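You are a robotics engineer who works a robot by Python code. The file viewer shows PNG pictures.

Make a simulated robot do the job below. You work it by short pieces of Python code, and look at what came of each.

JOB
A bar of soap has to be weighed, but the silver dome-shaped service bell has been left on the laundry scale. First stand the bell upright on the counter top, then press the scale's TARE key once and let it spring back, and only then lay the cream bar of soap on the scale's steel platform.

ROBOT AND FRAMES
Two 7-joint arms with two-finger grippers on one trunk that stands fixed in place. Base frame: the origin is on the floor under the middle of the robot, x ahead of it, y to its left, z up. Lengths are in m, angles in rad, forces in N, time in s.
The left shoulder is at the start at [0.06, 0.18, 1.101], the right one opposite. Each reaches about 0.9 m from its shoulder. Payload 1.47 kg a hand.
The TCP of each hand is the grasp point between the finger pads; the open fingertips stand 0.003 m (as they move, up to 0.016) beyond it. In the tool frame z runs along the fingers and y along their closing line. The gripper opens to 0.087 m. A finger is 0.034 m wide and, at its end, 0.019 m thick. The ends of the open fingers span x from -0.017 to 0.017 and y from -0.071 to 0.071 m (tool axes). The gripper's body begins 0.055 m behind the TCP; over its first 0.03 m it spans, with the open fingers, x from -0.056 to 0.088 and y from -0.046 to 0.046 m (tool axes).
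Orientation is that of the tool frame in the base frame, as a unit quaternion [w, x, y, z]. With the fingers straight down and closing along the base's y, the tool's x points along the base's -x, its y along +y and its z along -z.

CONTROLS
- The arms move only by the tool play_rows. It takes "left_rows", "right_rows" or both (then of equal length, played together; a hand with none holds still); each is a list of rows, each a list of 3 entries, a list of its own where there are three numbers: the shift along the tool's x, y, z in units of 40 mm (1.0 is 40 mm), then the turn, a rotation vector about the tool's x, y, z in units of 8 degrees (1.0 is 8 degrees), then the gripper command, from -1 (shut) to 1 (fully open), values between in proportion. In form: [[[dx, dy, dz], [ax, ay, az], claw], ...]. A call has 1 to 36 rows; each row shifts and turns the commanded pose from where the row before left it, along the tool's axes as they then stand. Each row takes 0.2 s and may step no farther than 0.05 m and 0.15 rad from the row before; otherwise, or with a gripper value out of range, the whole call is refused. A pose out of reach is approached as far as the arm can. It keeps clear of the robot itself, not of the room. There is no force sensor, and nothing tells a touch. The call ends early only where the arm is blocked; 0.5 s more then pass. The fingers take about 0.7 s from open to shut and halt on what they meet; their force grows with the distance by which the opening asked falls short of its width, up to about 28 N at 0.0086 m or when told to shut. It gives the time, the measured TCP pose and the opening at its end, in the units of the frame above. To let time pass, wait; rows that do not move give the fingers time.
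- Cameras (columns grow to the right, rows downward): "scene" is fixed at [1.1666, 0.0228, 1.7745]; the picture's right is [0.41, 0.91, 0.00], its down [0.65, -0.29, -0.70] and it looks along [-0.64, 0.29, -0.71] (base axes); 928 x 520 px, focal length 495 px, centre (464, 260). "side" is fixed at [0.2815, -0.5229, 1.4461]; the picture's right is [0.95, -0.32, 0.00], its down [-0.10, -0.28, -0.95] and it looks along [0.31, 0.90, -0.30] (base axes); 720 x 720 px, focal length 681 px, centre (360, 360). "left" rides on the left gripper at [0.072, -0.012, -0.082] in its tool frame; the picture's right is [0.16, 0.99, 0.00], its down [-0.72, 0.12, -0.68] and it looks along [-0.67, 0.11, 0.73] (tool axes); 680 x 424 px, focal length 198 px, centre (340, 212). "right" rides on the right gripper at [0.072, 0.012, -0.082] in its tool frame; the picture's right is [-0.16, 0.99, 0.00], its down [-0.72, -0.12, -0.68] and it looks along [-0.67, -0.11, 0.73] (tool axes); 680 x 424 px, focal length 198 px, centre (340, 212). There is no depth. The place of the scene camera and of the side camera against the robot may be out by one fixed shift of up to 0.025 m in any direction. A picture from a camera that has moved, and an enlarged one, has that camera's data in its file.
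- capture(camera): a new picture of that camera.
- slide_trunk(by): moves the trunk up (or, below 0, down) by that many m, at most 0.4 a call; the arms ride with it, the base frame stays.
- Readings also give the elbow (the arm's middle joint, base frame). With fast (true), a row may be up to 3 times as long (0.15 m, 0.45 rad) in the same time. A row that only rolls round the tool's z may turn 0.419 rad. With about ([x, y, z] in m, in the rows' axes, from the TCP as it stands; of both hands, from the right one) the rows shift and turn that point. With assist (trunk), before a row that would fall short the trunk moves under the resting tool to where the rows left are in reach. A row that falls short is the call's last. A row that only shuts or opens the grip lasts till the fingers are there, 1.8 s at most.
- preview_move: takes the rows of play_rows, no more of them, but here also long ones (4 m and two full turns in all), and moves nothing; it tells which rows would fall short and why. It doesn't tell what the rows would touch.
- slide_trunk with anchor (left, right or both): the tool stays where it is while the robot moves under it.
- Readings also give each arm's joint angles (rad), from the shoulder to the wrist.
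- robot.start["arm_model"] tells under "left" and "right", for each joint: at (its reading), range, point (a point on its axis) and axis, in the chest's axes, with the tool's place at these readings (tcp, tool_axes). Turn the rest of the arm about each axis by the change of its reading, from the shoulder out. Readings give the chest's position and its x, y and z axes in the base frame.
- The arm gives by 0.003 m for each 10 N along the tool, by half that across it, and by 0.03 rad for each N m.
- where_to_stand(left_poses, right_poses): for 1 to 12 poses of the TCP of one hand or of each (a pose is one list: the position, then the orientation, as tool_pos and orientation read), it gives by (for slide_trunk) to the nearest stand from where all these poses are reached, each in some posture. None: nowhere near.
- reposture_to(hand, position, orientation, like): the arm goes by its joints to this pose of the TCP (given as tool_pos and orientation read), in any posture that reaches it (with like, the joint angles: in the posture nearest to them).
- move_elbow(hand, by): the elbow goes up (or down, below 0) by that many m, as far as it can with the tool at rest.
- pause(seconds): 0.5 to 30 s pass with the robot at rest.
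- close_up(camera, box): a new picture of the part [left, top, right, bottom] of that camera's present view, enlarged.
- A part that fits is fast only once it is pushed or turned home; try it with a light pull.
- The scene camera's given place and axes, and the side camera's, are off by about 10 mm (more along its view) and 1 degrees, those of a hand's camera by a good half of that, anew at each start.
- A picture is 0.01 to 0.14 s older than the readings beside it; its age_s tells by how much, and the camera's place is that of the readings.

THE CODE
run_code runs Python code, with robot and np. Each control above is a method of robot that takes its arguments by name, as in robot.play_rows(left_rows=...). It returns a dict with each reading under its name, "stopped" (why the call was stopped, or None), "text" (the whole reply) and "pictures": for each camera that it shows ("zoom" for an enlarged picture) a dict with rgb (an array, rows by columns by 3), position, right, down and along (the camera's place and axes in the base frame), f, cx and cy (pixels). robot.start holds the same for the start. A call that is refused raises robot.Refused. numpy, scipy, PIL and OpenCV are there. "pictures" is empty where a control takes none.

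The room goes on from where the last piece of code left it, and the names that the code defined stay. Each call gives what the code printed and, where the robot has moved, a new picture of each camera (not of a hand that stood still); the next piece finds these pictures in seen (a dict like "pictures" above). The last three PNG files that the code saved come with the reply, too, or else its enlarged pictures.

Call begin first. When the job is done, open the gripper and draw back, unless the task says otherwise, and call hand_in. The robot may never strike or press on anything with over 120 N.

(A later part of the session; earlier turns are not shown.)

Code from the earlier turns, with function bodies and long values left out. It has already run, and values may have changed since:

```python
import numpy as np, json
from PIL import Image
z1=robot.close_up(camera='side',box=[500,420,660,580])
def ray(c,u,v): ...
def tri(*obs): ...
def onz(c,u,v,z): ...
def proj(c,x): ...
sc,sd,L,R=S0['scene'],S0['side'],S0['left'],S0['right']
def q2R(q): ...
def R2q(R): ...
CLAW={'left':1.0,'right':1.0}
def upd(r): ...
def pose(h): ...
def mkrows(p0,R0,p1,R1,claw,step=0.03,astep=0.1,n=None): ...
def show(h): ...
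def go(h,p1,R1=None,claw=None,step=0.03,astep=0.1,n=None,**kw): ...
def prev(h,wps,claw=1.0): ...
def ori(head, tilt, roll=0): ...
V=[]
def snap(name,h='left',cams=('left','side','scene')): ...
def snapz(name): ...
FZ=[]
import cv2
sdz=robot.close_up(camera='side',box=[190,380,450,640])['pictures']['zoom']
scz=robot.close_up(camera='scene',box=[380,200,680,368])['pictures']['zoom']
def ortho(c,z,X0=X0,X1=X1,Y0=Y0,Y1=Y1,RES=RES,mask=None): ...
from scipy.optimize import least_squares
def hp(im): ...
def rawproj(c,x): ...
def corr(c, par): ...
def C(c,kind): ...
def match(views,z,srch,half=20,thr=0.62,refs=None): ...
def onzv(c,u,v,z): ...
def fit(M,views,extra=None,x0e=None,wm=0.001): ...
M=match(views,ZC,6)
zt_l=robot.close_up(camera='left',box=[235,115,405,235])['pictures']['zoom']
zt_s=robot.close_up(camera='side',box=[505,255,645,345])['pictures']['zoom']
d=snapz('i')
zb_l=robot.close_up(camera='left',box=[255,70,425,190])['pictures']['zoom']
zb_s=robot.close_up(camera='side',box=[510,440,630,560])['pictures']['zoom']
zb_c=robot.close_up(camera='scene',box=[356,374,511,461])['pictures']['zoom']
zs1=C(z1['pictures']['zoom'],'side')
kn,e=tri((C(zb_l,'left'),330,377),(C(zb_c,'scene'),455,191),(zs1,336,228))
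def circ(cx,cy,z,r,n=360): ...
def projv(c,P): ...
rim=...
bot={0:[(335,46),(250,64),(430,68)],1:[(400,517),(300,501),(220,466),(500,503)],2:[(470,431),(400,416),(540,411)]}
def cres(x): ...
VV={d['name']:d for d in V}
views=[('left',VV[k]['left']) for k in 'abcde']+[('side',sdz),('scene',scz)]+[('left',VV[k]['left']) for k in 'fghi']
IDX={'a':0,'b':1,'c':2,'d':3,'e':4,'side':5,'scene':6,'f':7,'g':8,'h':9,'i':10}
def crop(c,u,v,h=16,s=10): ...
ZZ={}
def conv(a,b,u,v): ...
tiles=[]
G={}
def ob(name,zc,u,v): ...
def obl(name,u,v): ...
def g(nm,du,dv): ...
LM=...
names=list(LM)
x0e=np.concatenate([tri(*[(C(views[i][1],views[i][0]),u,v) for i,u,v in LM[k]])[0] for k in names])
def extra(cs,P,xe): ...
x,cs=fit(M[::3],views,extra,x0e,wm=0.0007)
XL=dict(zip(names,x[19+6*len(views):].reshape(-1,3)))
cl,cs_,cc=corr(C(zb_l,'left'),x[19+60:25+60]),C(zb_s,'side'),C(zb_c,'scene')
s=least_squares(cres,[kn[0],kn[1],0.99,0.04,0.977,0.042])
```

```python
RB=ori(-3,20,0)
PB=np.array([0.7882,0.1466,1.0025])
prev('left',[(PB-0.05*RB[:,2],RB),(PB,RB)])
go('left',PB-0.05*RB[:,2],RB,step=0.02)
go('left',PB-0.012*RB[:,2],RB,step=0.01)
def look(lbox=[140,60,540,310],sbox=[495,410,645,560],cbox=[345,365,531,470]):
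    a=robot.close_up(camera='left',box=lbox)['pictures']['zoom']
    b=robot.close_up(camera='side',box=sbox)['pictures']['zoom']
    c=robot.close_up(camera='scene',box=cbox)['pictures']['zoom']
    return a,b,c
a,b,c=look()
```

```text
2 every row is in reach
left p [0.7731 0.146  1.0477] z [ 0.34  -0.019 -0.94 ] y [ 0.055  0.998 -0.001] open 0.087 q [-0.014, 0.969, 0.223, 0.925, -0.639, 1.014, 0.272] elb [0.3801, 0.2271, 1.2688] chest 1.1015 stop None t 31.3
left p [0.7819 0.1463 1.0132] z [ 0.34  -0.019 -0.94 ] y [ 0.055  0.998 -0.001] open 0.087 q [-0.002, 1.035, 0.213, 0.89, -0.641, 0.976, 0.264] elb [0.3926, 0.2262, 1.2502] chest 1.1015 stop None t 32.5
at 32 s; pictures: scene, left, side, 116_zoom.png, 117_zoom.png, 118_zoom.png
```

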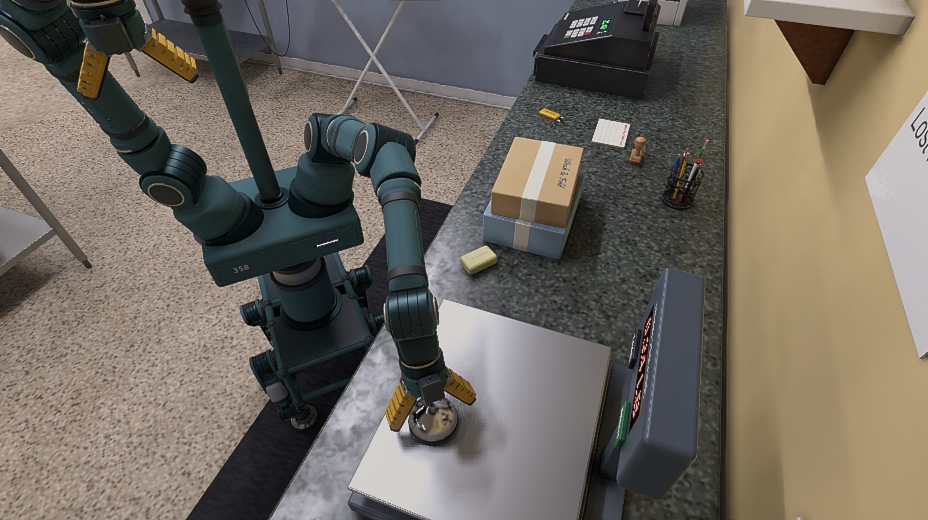

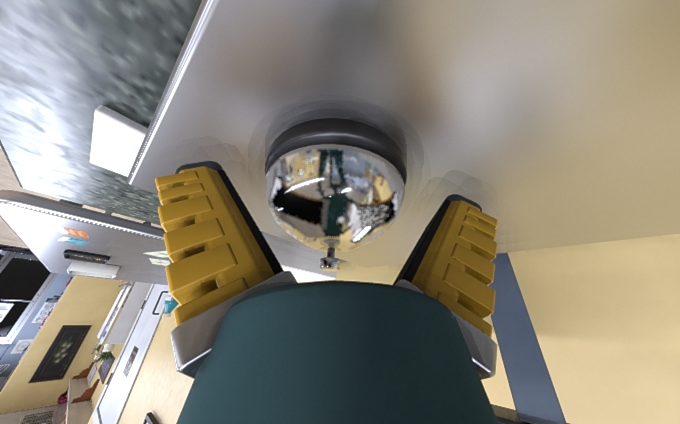

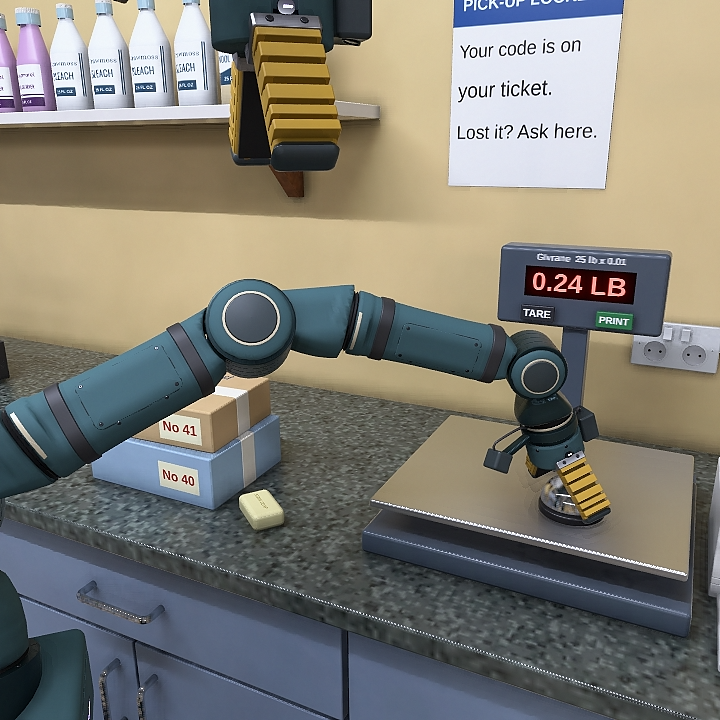

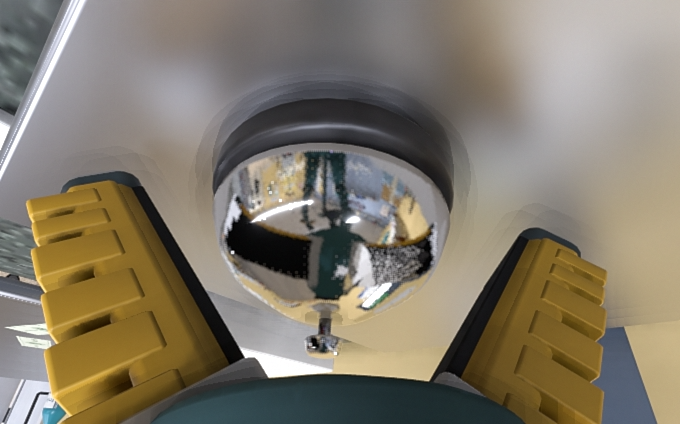

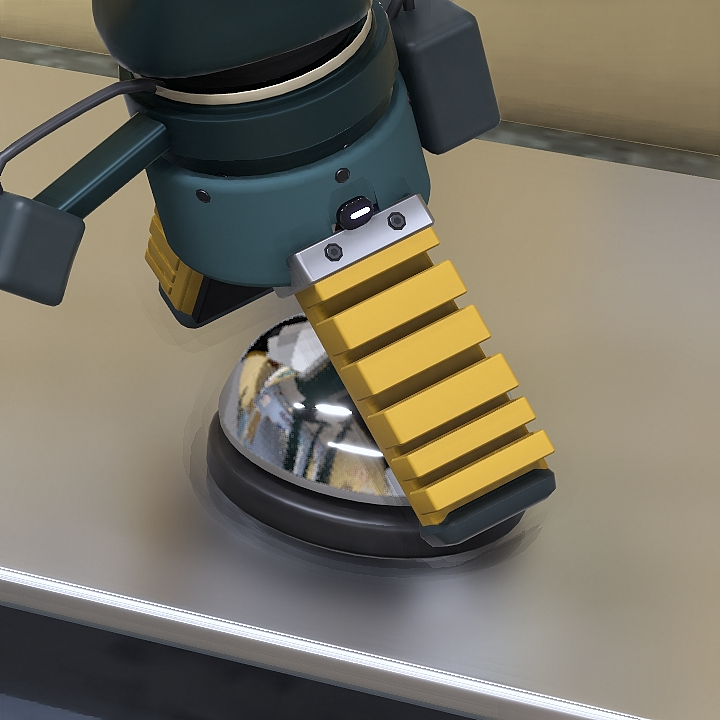

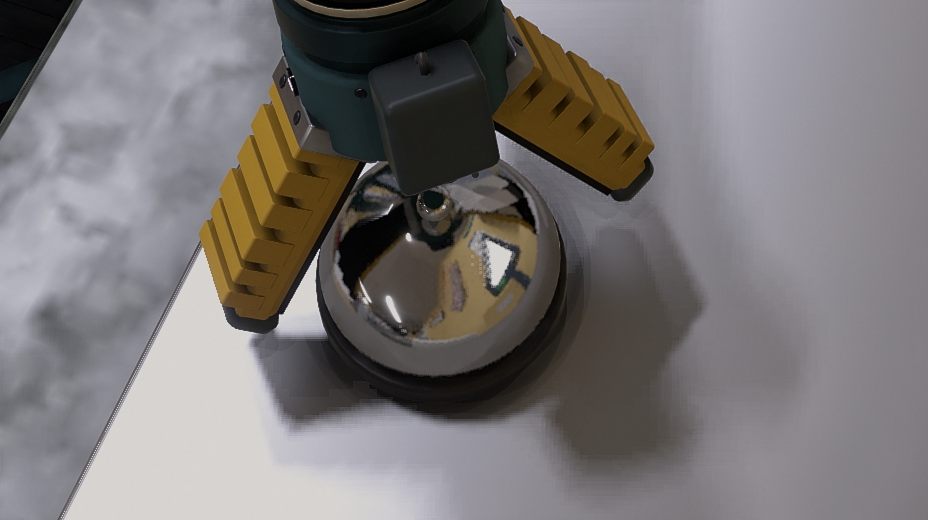

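```python
p,R=pose('left')
for nm,cam,k in(('left',a,'left'),('side',b,'side'),('scene',c,'scene')):
    cc_=C(cam,k)
    print(nm,'knob',proj(cc_,XL['knob']),[proj(cc_,p+R@[sx*0.015,sy*0.057,0.0]).tolist() for sx in(1,-1) for sy in(-1,1)])
go('left',PB,RB,step=0.005)
def grip(cl,n=3,h='left'):
    r=upd(robot.play_rows(**{h+'_rows':[[[0,0,0],[0,0,0],cl]]*n}));CLAW[h]=cl;show(h);return r
grip(0.75)
a,b,c=look()
```

```text
left knob [322.4 346.8] [[132.6, 189.1], [517.1, 240.5], [155.0, 266.3], [475.3, 301.1]]
side knob [382.1 292.3] [[417.4, 517.8], [193.2, 320.7], [517.1, 467.0], [282.9, 276.3]]
scene knob [434.7 201.9] [[255.2, 248.3], [573.5, 135.0], [275.8, 310.1], [603.4, 191.2]]
left p [0.7895 0.1478 1.0029] z [ 0.34 -0.02 -0.94] y [ 0.057  0.998 -0.   ] open 0.087 q [0.0, 1.073, 0.211, 0.843, -0.639, 0.979, 0.248] elb [0.3965, 0.2206, 1.2381] chest 1.1015 stop None t 33.4
left p [0.7894 0.1473 1.0031] z [ 0.346 -0.021 -0.938] y [ 0.051  0.999 -0.003] open 0.0765 q [0.0, 1.07, 0.209, 0.852, -0.641, 0.97, 0.258] elb [0.3979, 0.2202, 1.2386] chest 1.1015 stop None t 34.5
at 35 s; pictures: scene, left, side, 122_zoom.png, 123_zoom.png, 124_zoom.png
```

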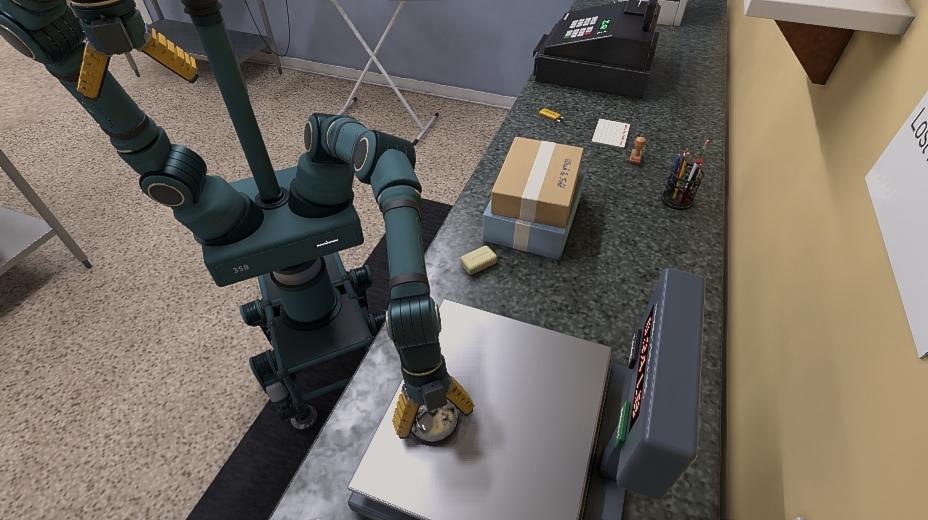

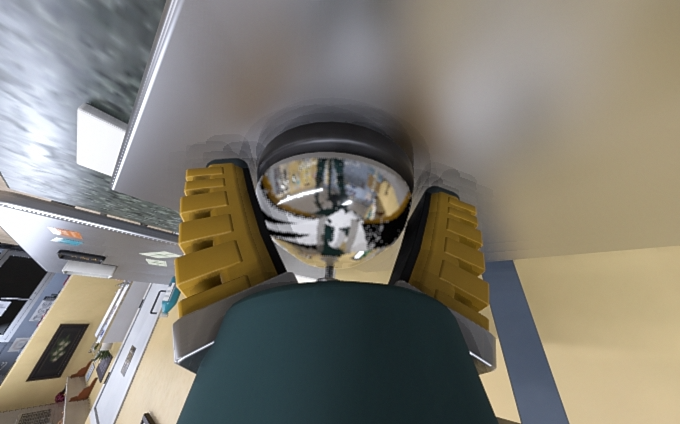

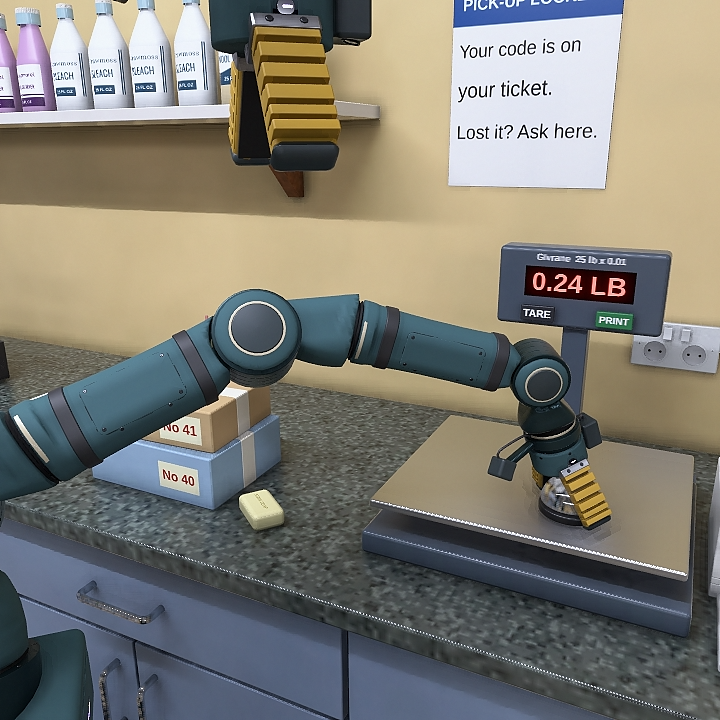

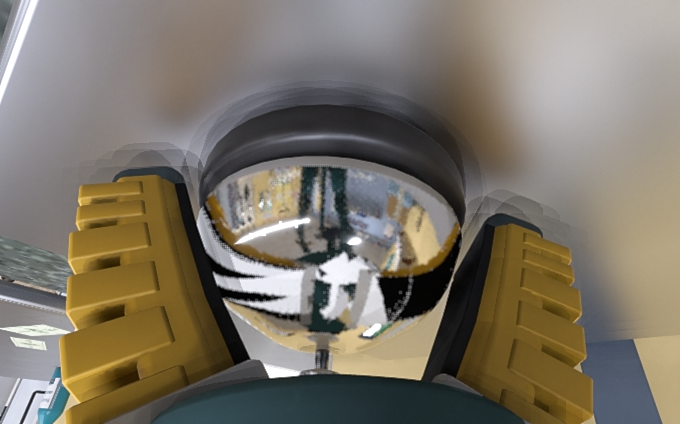

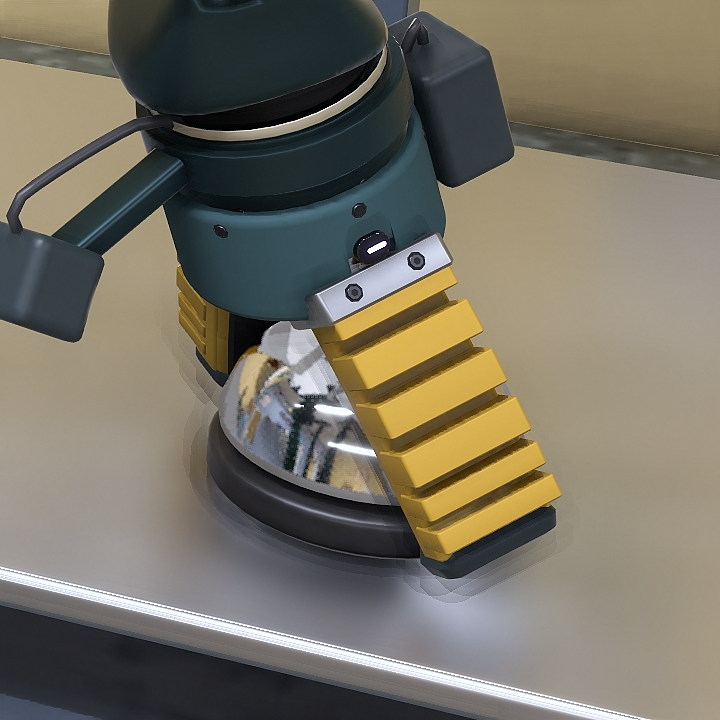

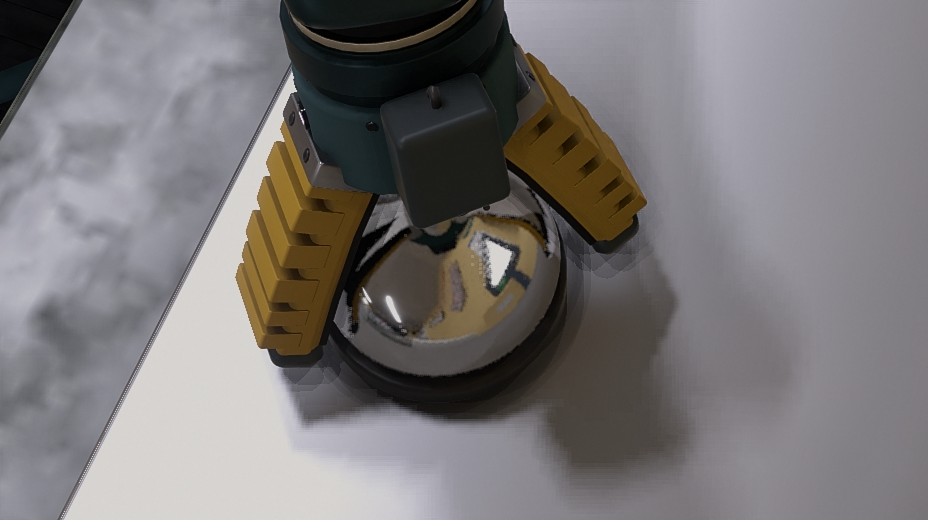

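```python
grip(0.6,2)
grip(0.47,3)
a,b,c=look()
```

```text
left p [0.789  0.147  1.0022] z [ 0.346 -0.02  -0.938] y [ 0.049  0.999 -0.003] open 0.0718 q [0.0, 1.07, 0.209, 0.852, -0.641, 0.97, 0.258] elb [0.3979, 0.2202, 1.2386] chest 1.1015 stop None t 35.5
left p [0.7891 0.147  1.0022] z [ 0.346 -0.02  -0.938] y [ 0.049  0.999 -0.003] open 0.0718 q [0.0, 1.068, 0.209, 0.852, -0.641, 0.969, 0.258] elb [0.3979, 0.2202, 1.2386] chest 1.1015 stop None t 36.7
at 37 s; pictures: scene, left, side, 128_zoom.png, 129_zoom.png, 130_zoom.png
```

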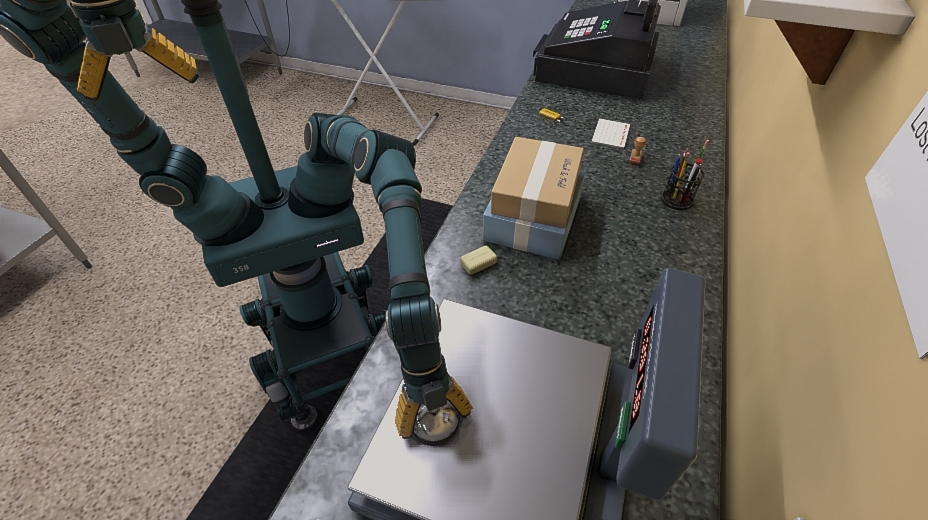

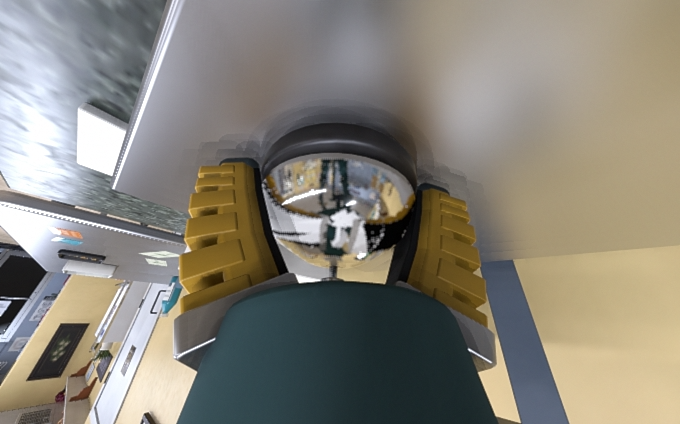

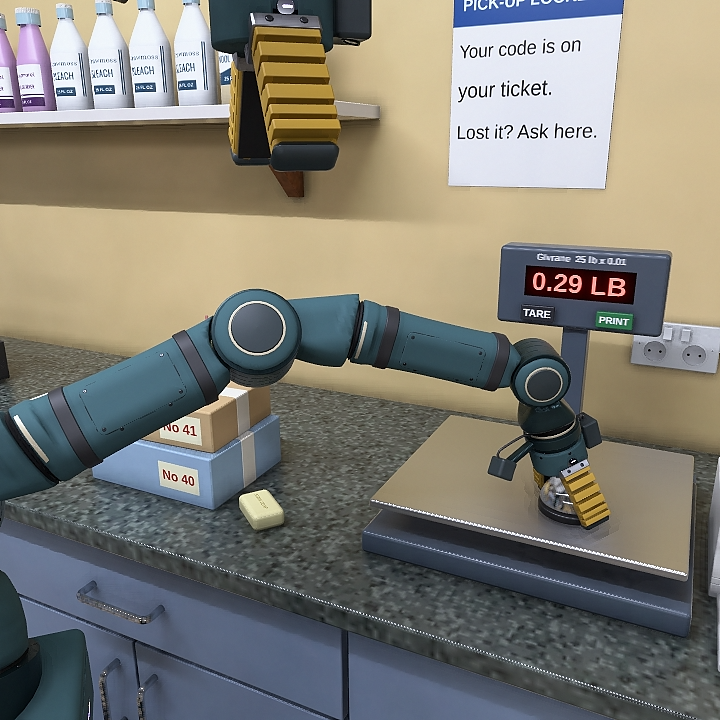

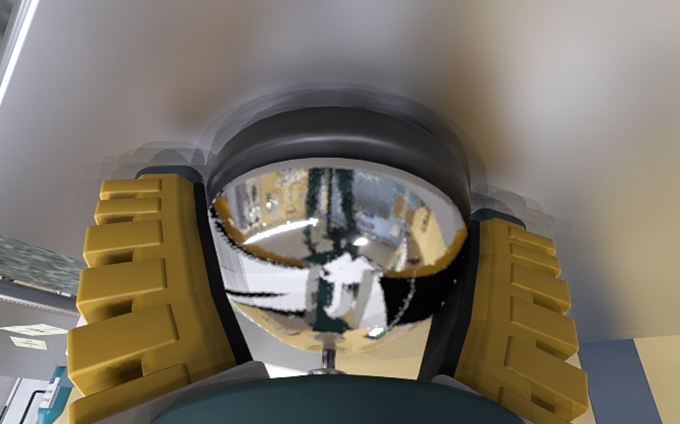

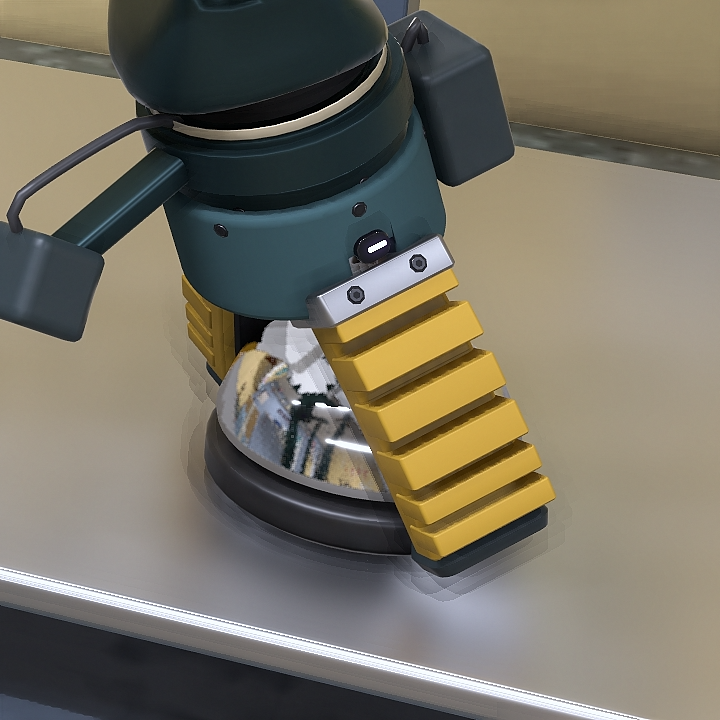

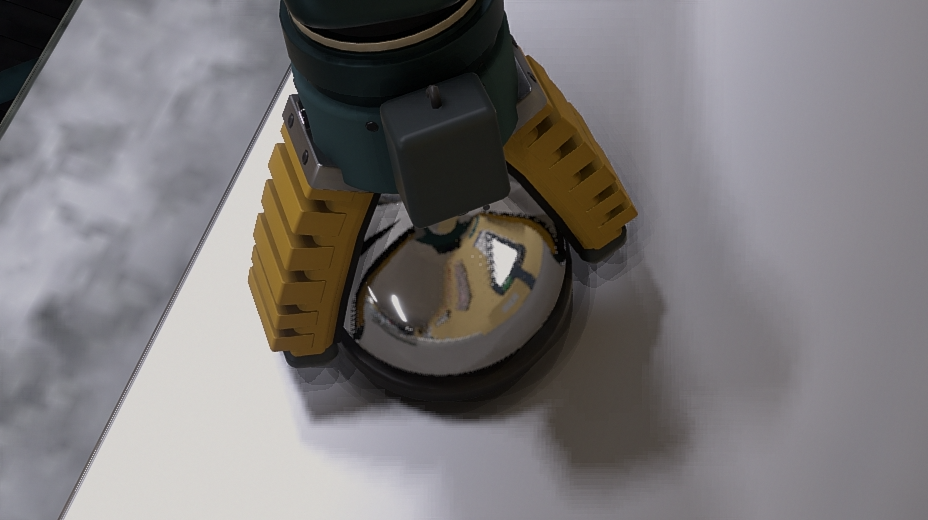

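```python
a0=a
go('left',pose('left')[0]+[0,0,0.005],RB,n=2)
a1=robot.close_up(camera='left',box=[140,60,540,310])['pictures']['zoom']
upd(robot.pause(seconds=4));show('left')
a,b,c=look()
Image.fromarray(np.vstack([a0['rgb'],a1['rgb'],a['rgb']])).save('m3.png')
```

```text
left p [0.7897 0.1488 1.0083] z [ 0.337 -0.016 -0.941] y [0.051 0.999 0.001] open 0.0718 q [-0.002, 1.068, 0.211, 0.836, -0.635, 0.993, 0.25] elb [0.3979, 0.2202, 1.2386] chest 1.1015 stop None t 37.4
left p [0.7898 0.1489 1.0084] z [ 0.337 -0.016 -0.941] y [0.051 0.999 0.001] open 0.0718 q [-0.002, 1.068, 0.211, 0.836, -0.637, 0.993, 0.25] elb [0.3979, 0.2202, 1.2386] chest 1.1015 stop None t 41.4
at 41 s; pictures: scene, left, side, m3.png
```

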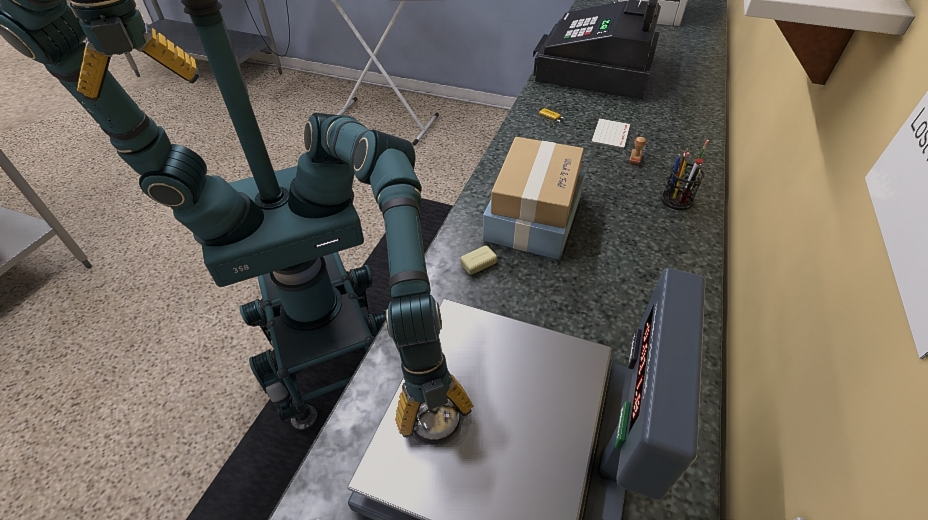

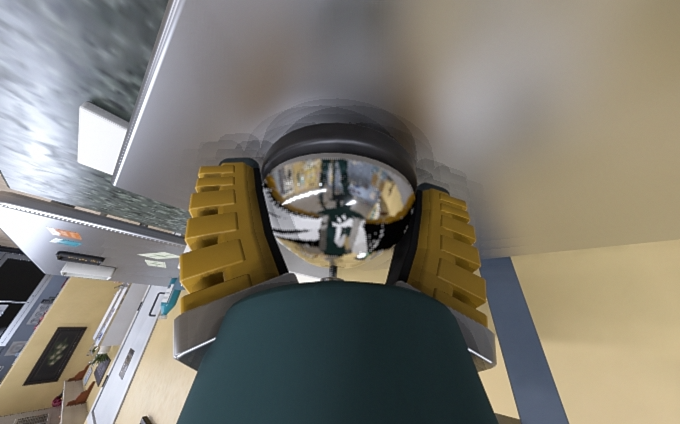

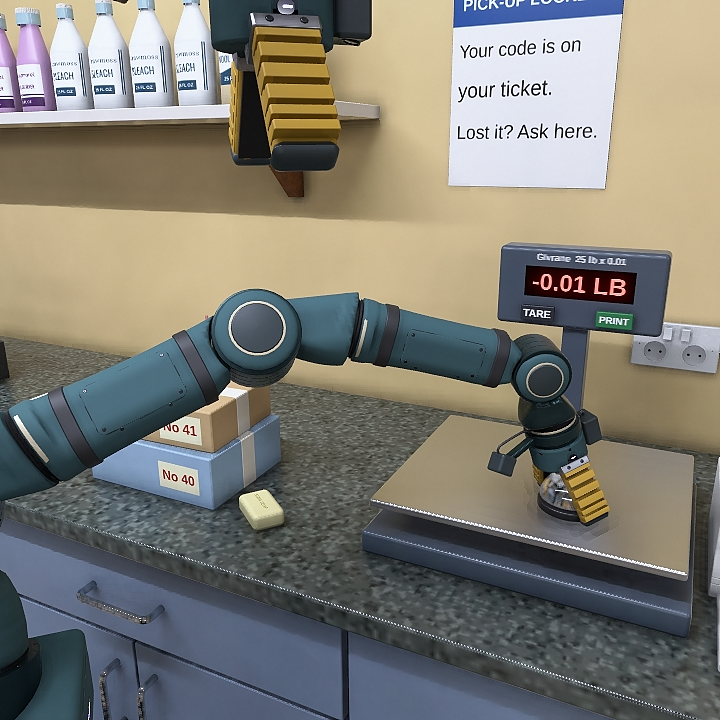

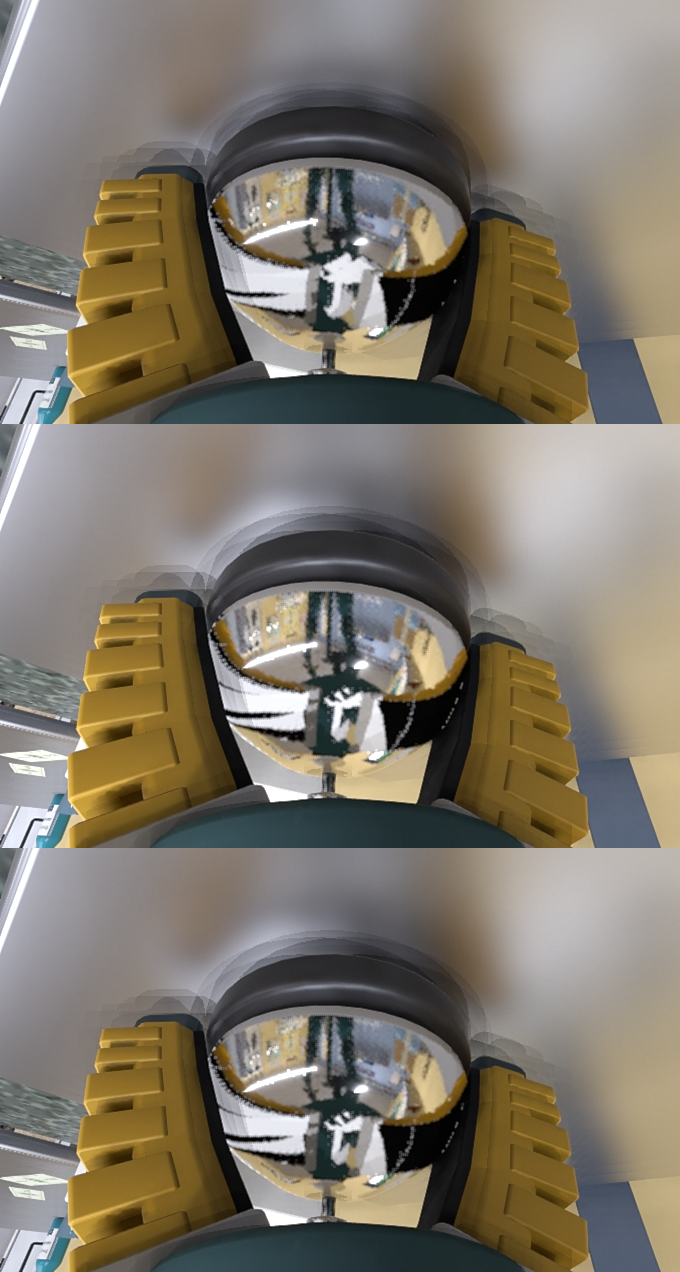

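```python
RP=ori(28,20,0)
PP=np.array([0.585,0.475,0.9193])
r=prev('left',[([0.78,0.15,1.03],RB),([PP[0],PP[1],1.03],RP),(PP,RP)])
if 'every row' in r['text']:
    go('left',[0.78,0.15,1.03],RB,step=0.01)
    go('left',[PP[0],PP[1],1.03],RP,step=0.02)
```

```text
12 every row is in reach
left p [0.7784 0.1489 1.0289] z [ 0.343 -0.012 -0.939] y [0.055 0.998 0.008] open 0.0718 q [-0.01, 1.004, 0.206, 0.904, -0.637, 0.993, 0.26] elb [0.3882, 0.2242, 1.2593] chest 1.1015 stop None t 42.4
left p [0.5851 0.4767 1.0282] z [ 0.304  0.155 -0.94 ] y [-0.468  0.884 -0.006] open 0.0718 q [0.461, 0.459, 0.047, 1.573, -0.548, 0.67, 0.367] elb [0.2371, 0.3639, 1.3614] chest 1.1007 stop None t 46.6
at 47 s; pictures: scene, left, side
```

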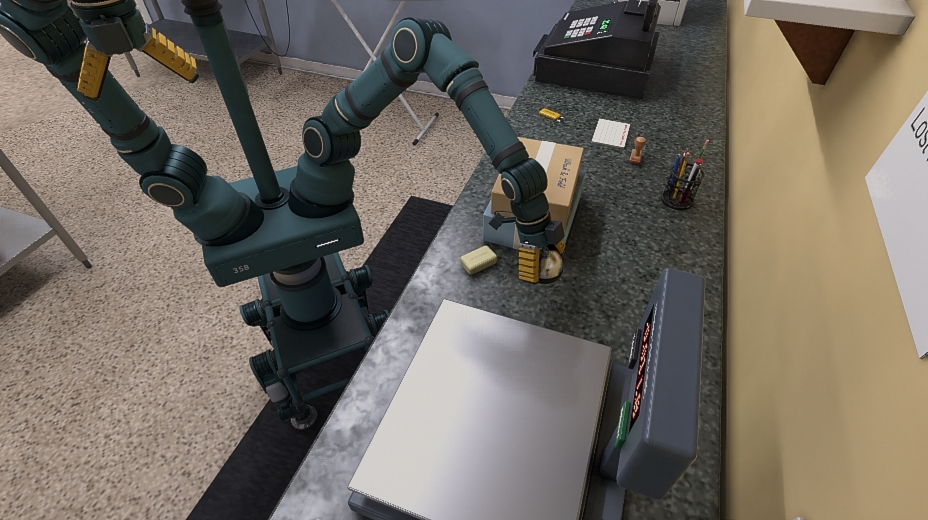

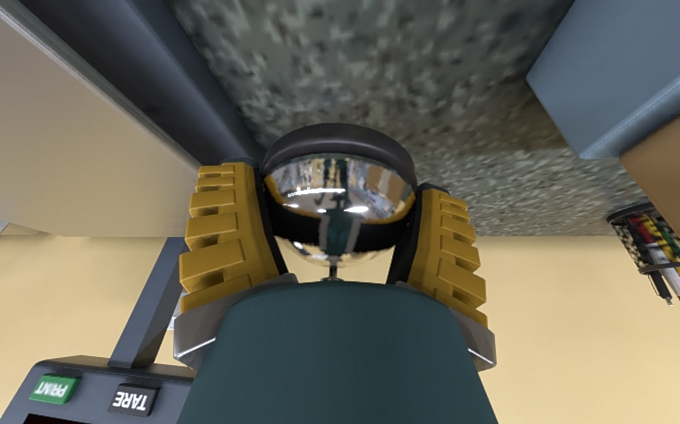

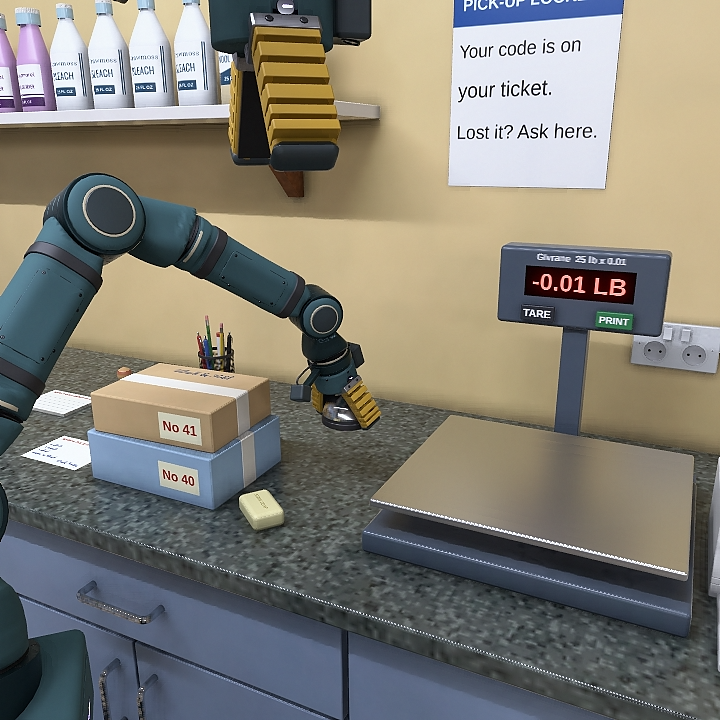

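```python
go('left',PP+[0,0,0.03],RP,step=0.015)
go('left',PP+[0,0,0.007],RP,step=0.008)
cs0=proj(C(sd,'side'),PP);cc0=proj(C(sc,'scene'),PP)
sb=[int(cs0[0])-65,int(cs0[1])-80,int(cs0[0])+55,int(cs0[1])+40];cb=[int(cc0[0])-90,int(cc0[1])-60,int(cc0[0])+90,int(cc0[1])+42]
a,b,c=look(sbox=sb,cbox=cb)
```

```text
left p [0.5853 0.4741 0.9496] z [ 0.304  0.157 -0.94 ] y [-0.468  0.884 -0.004] open 0.0718 q [0.475, 0.578, 0.01, 1.618, -0.635, 0.506, 0.457] elb [0.2654, 0.3734, 1.3297] chest 1.0996 stop None t 48.2
left p [0.5857 0.4747 0.9258] z [ 0.303  0.167 -0.938] y [-0.47   0.883  0.005] open 0.0718 q [0.466, 0.616, -0.023, 1.623, -0.66, 0.454, 0.483] elb [0.2779, 0.3762, 1.3198] chest 1.0996 stop None t 49.1
at 49 s; pictures: scene, left, side, 145_zoom.png, 146_zoom.png, 147_zoom.png
```

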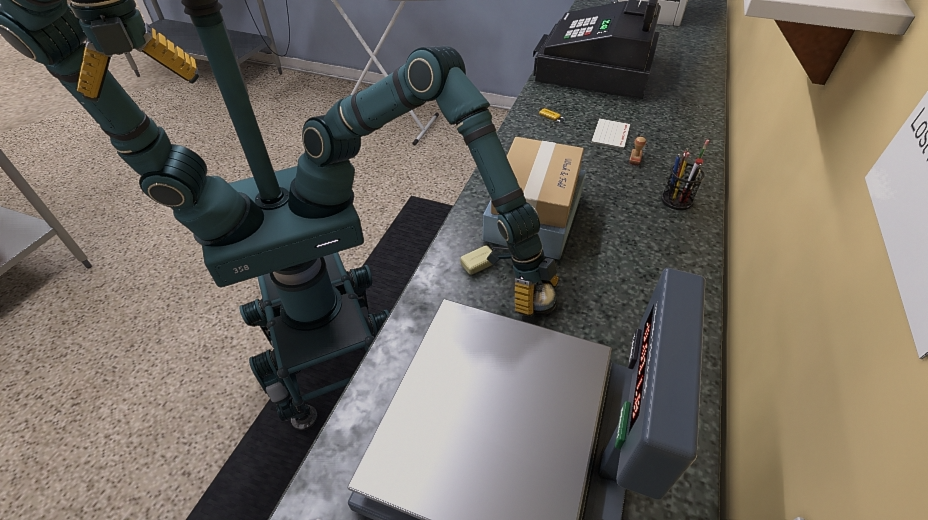

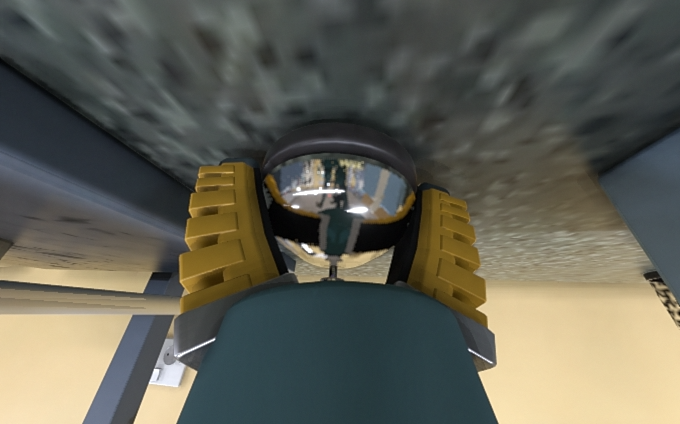

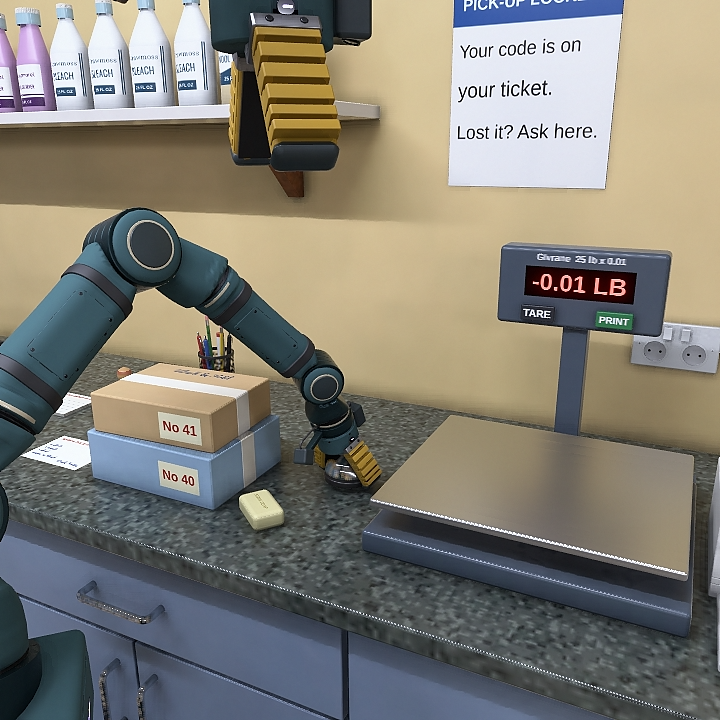

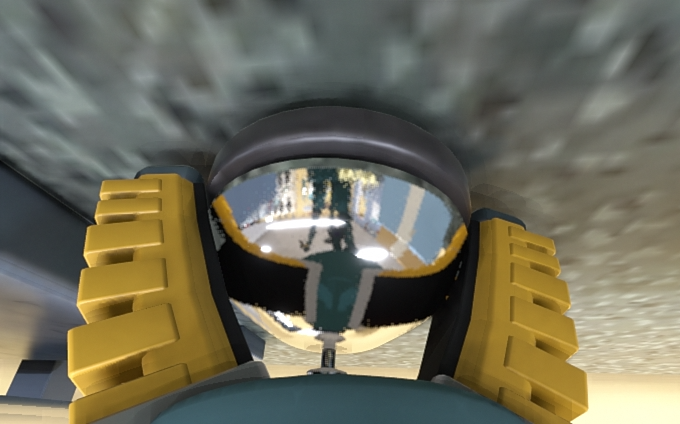

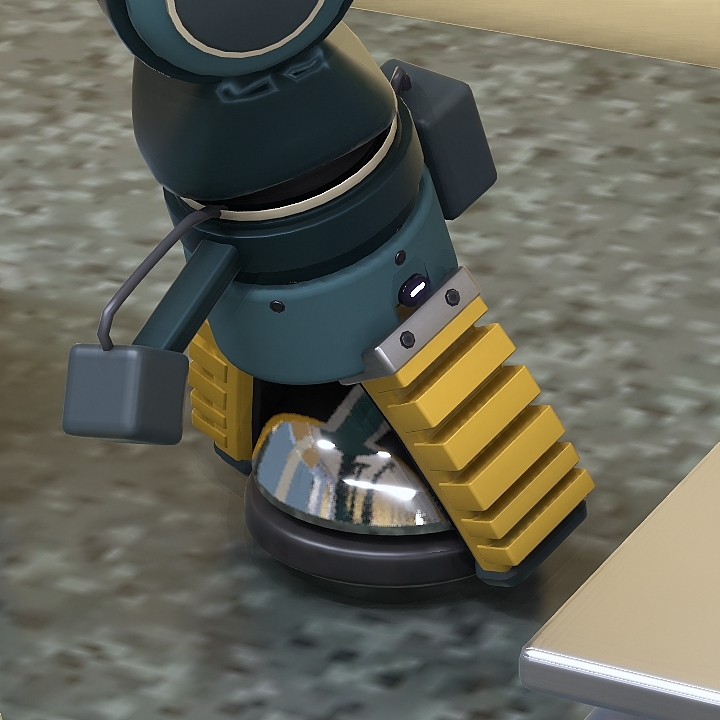

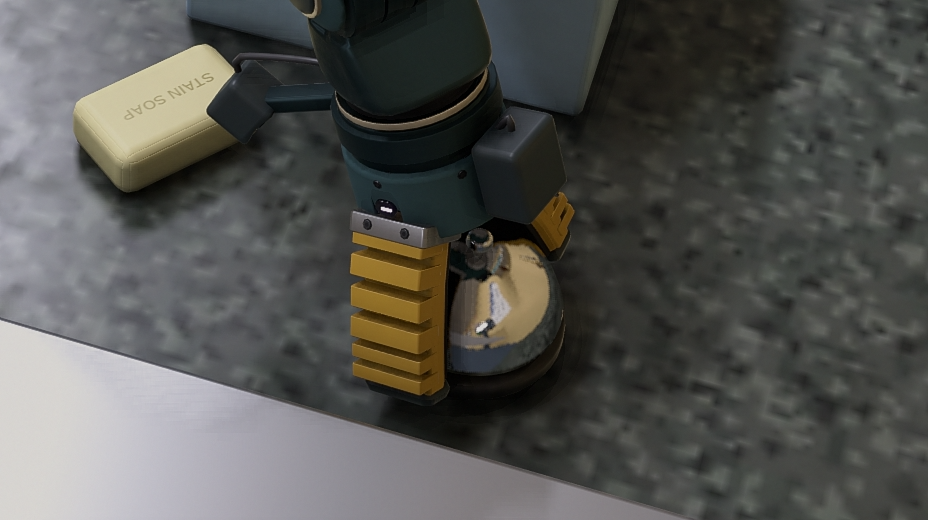

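```python
b0=b
go('left',PP+[0,0,0.003],RP,n=2)
b1=robot.close_up(camera='side',box=sb)['pictures']['zoom']
go('left',PP+[0,0,-0.0008],RP,n=3)
a,b,c=look(sbox=sb,cbox=cb)
Image.fromarray(np.hstack([k['rgb'][380:660,200:620] for k in(b0,b1,b)])).save('m4.png')
Image.fromarray(a['rgb']).save('m5.png')
```

```text
left p [0.5847 0.4757 0.9235] z [ 0.3    0.156 -0.941] y [-0.468  0.884 -0.003] open 0.0718 q [0.48, 0.621, -0.014, 1.621, -0.651, 0.454, 0.469] elb [0.2763, 0.3784, 1.3204] chest 1.0996 stop None t 50.0
left p [0.5854 0.4759 0.9195] z [ 0.302  0.156 -0.94 ] y [-0.468  0.884 -0.003] open 0.0723 q [0.475, 0.63, -0.019, 1.62, -0.654, 0.445, 0.476] elb [0.2765, 0.3774, 1.3159] chest 1.0997 stop None t 50.9
at 51 s; pictures: scene, left, side, m4.png, m5.png
```

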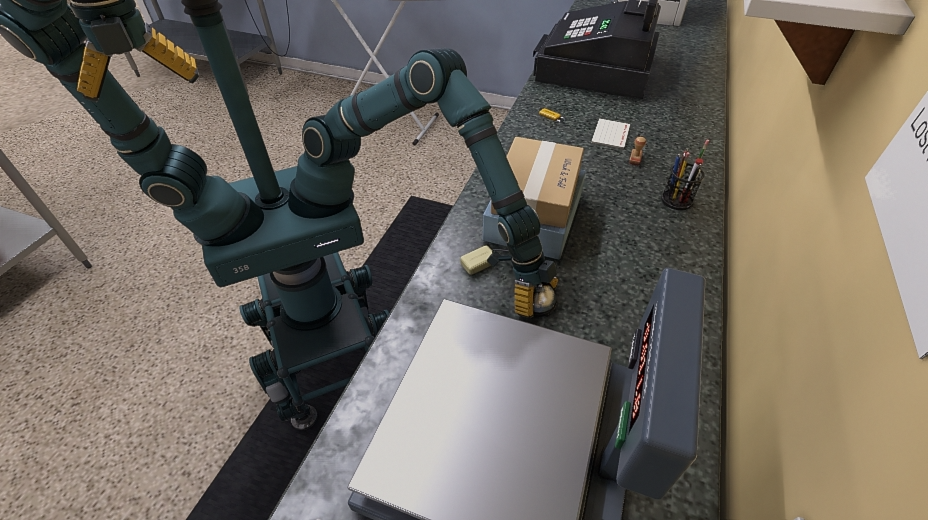

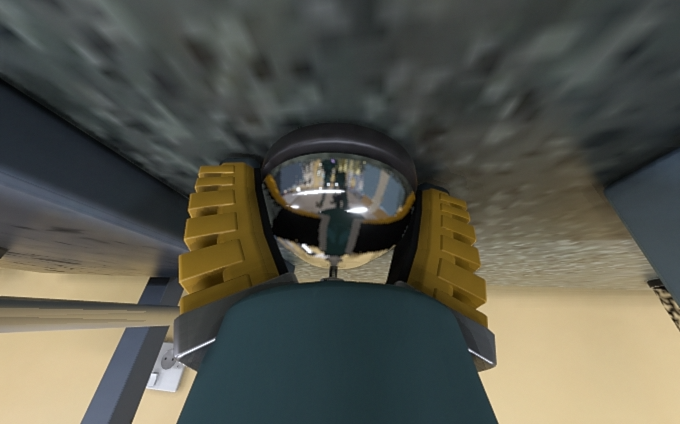

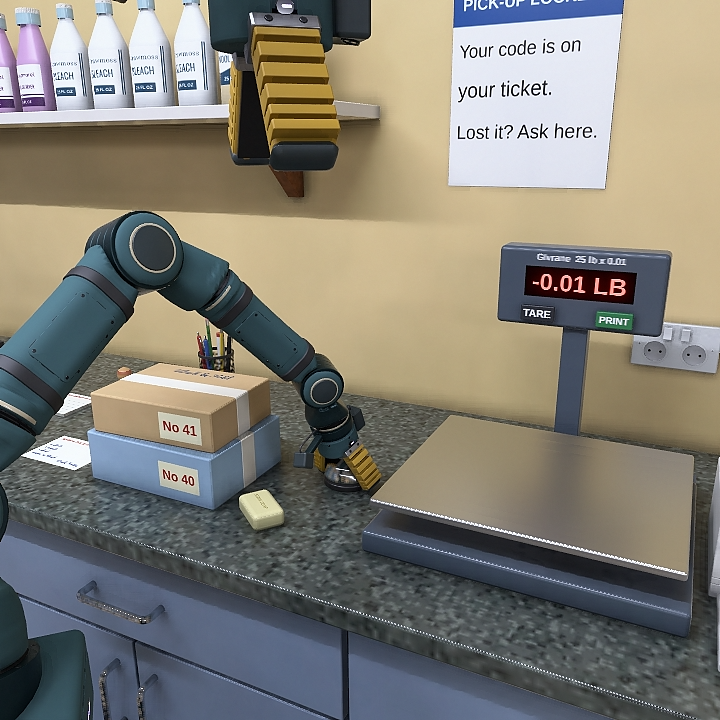

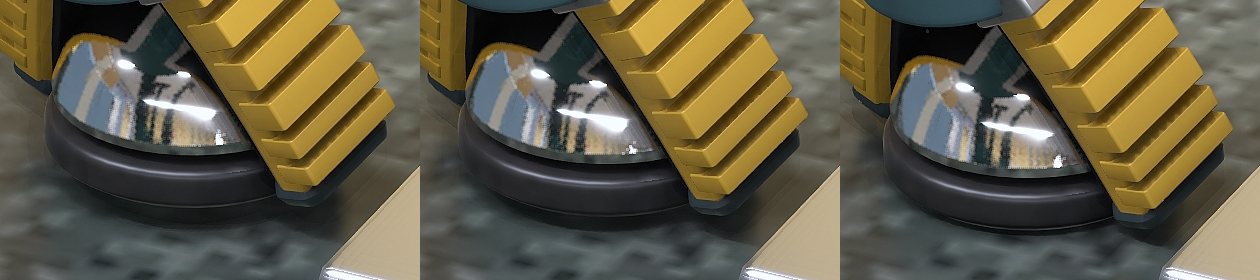

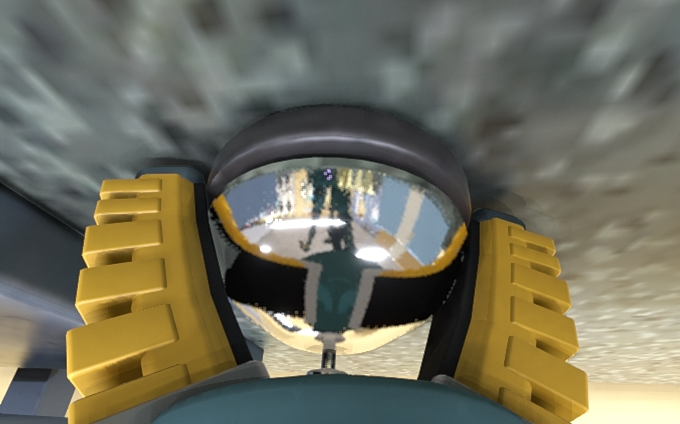

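```python
grip(0.68,2);grip(0.95,2)
p,R=pose('left')
go('left',p-0.06*RP[:,2],RP,step=0.015)
go('left',[0.56,0.42,1.10],RP,step=0.03)
b=robot.close_up(camera='side',box=sb)['pictures']['zoom']
```

```text
left p [0.586  0.4759 0.9175] z [ 0.299  0.16  -0.941] y [-0.471  0.882  0.   ] open 0.074 q [0.468, 0.632, -0.028, 1.62, -0.658, 0.445, 0.485] elb [0.2794, 0.3797, 1.319] chest 1.0996 stop None t 51.9
left p [0.586  0.4758 0.9175] z [ 0.299  0.16  -0.941] y [-0.471  0.882  0.   ] open 0.0854 q [0.468, 0.634, -0.028, 1.618, -0.658, 0.445, 0.485] elb [0.2821, 0.3773, 1.3168] chest 1.0996 stop None t 52.7
left p [0.5675 0.465  0.9734] z [ 0.301  0.16  -0.94 ] y [-0.469  0.883  0.   ] open 0.0854 q [0.445, 0.492, -0.012, 1.7, -0.632, 0.511, 0.468] elb [0.2453, 0.3666, 1.3551] chest 1.0996 stop None t 54.2
left p [0.5601 0.4187 1.0993] z [ 0.302  0.163 -0.939] y [-0.471  0.882  0.001] open 0.0854 q [0.321, 0.281, 0.037, 1.695, -0.572, 0.777, 0.482] elb [0.1907, 0.3367, 1.403] chest 1.0996 stop None t 55.8
at 56 s; pictures: scene, left, side, 160_zoom.png
```

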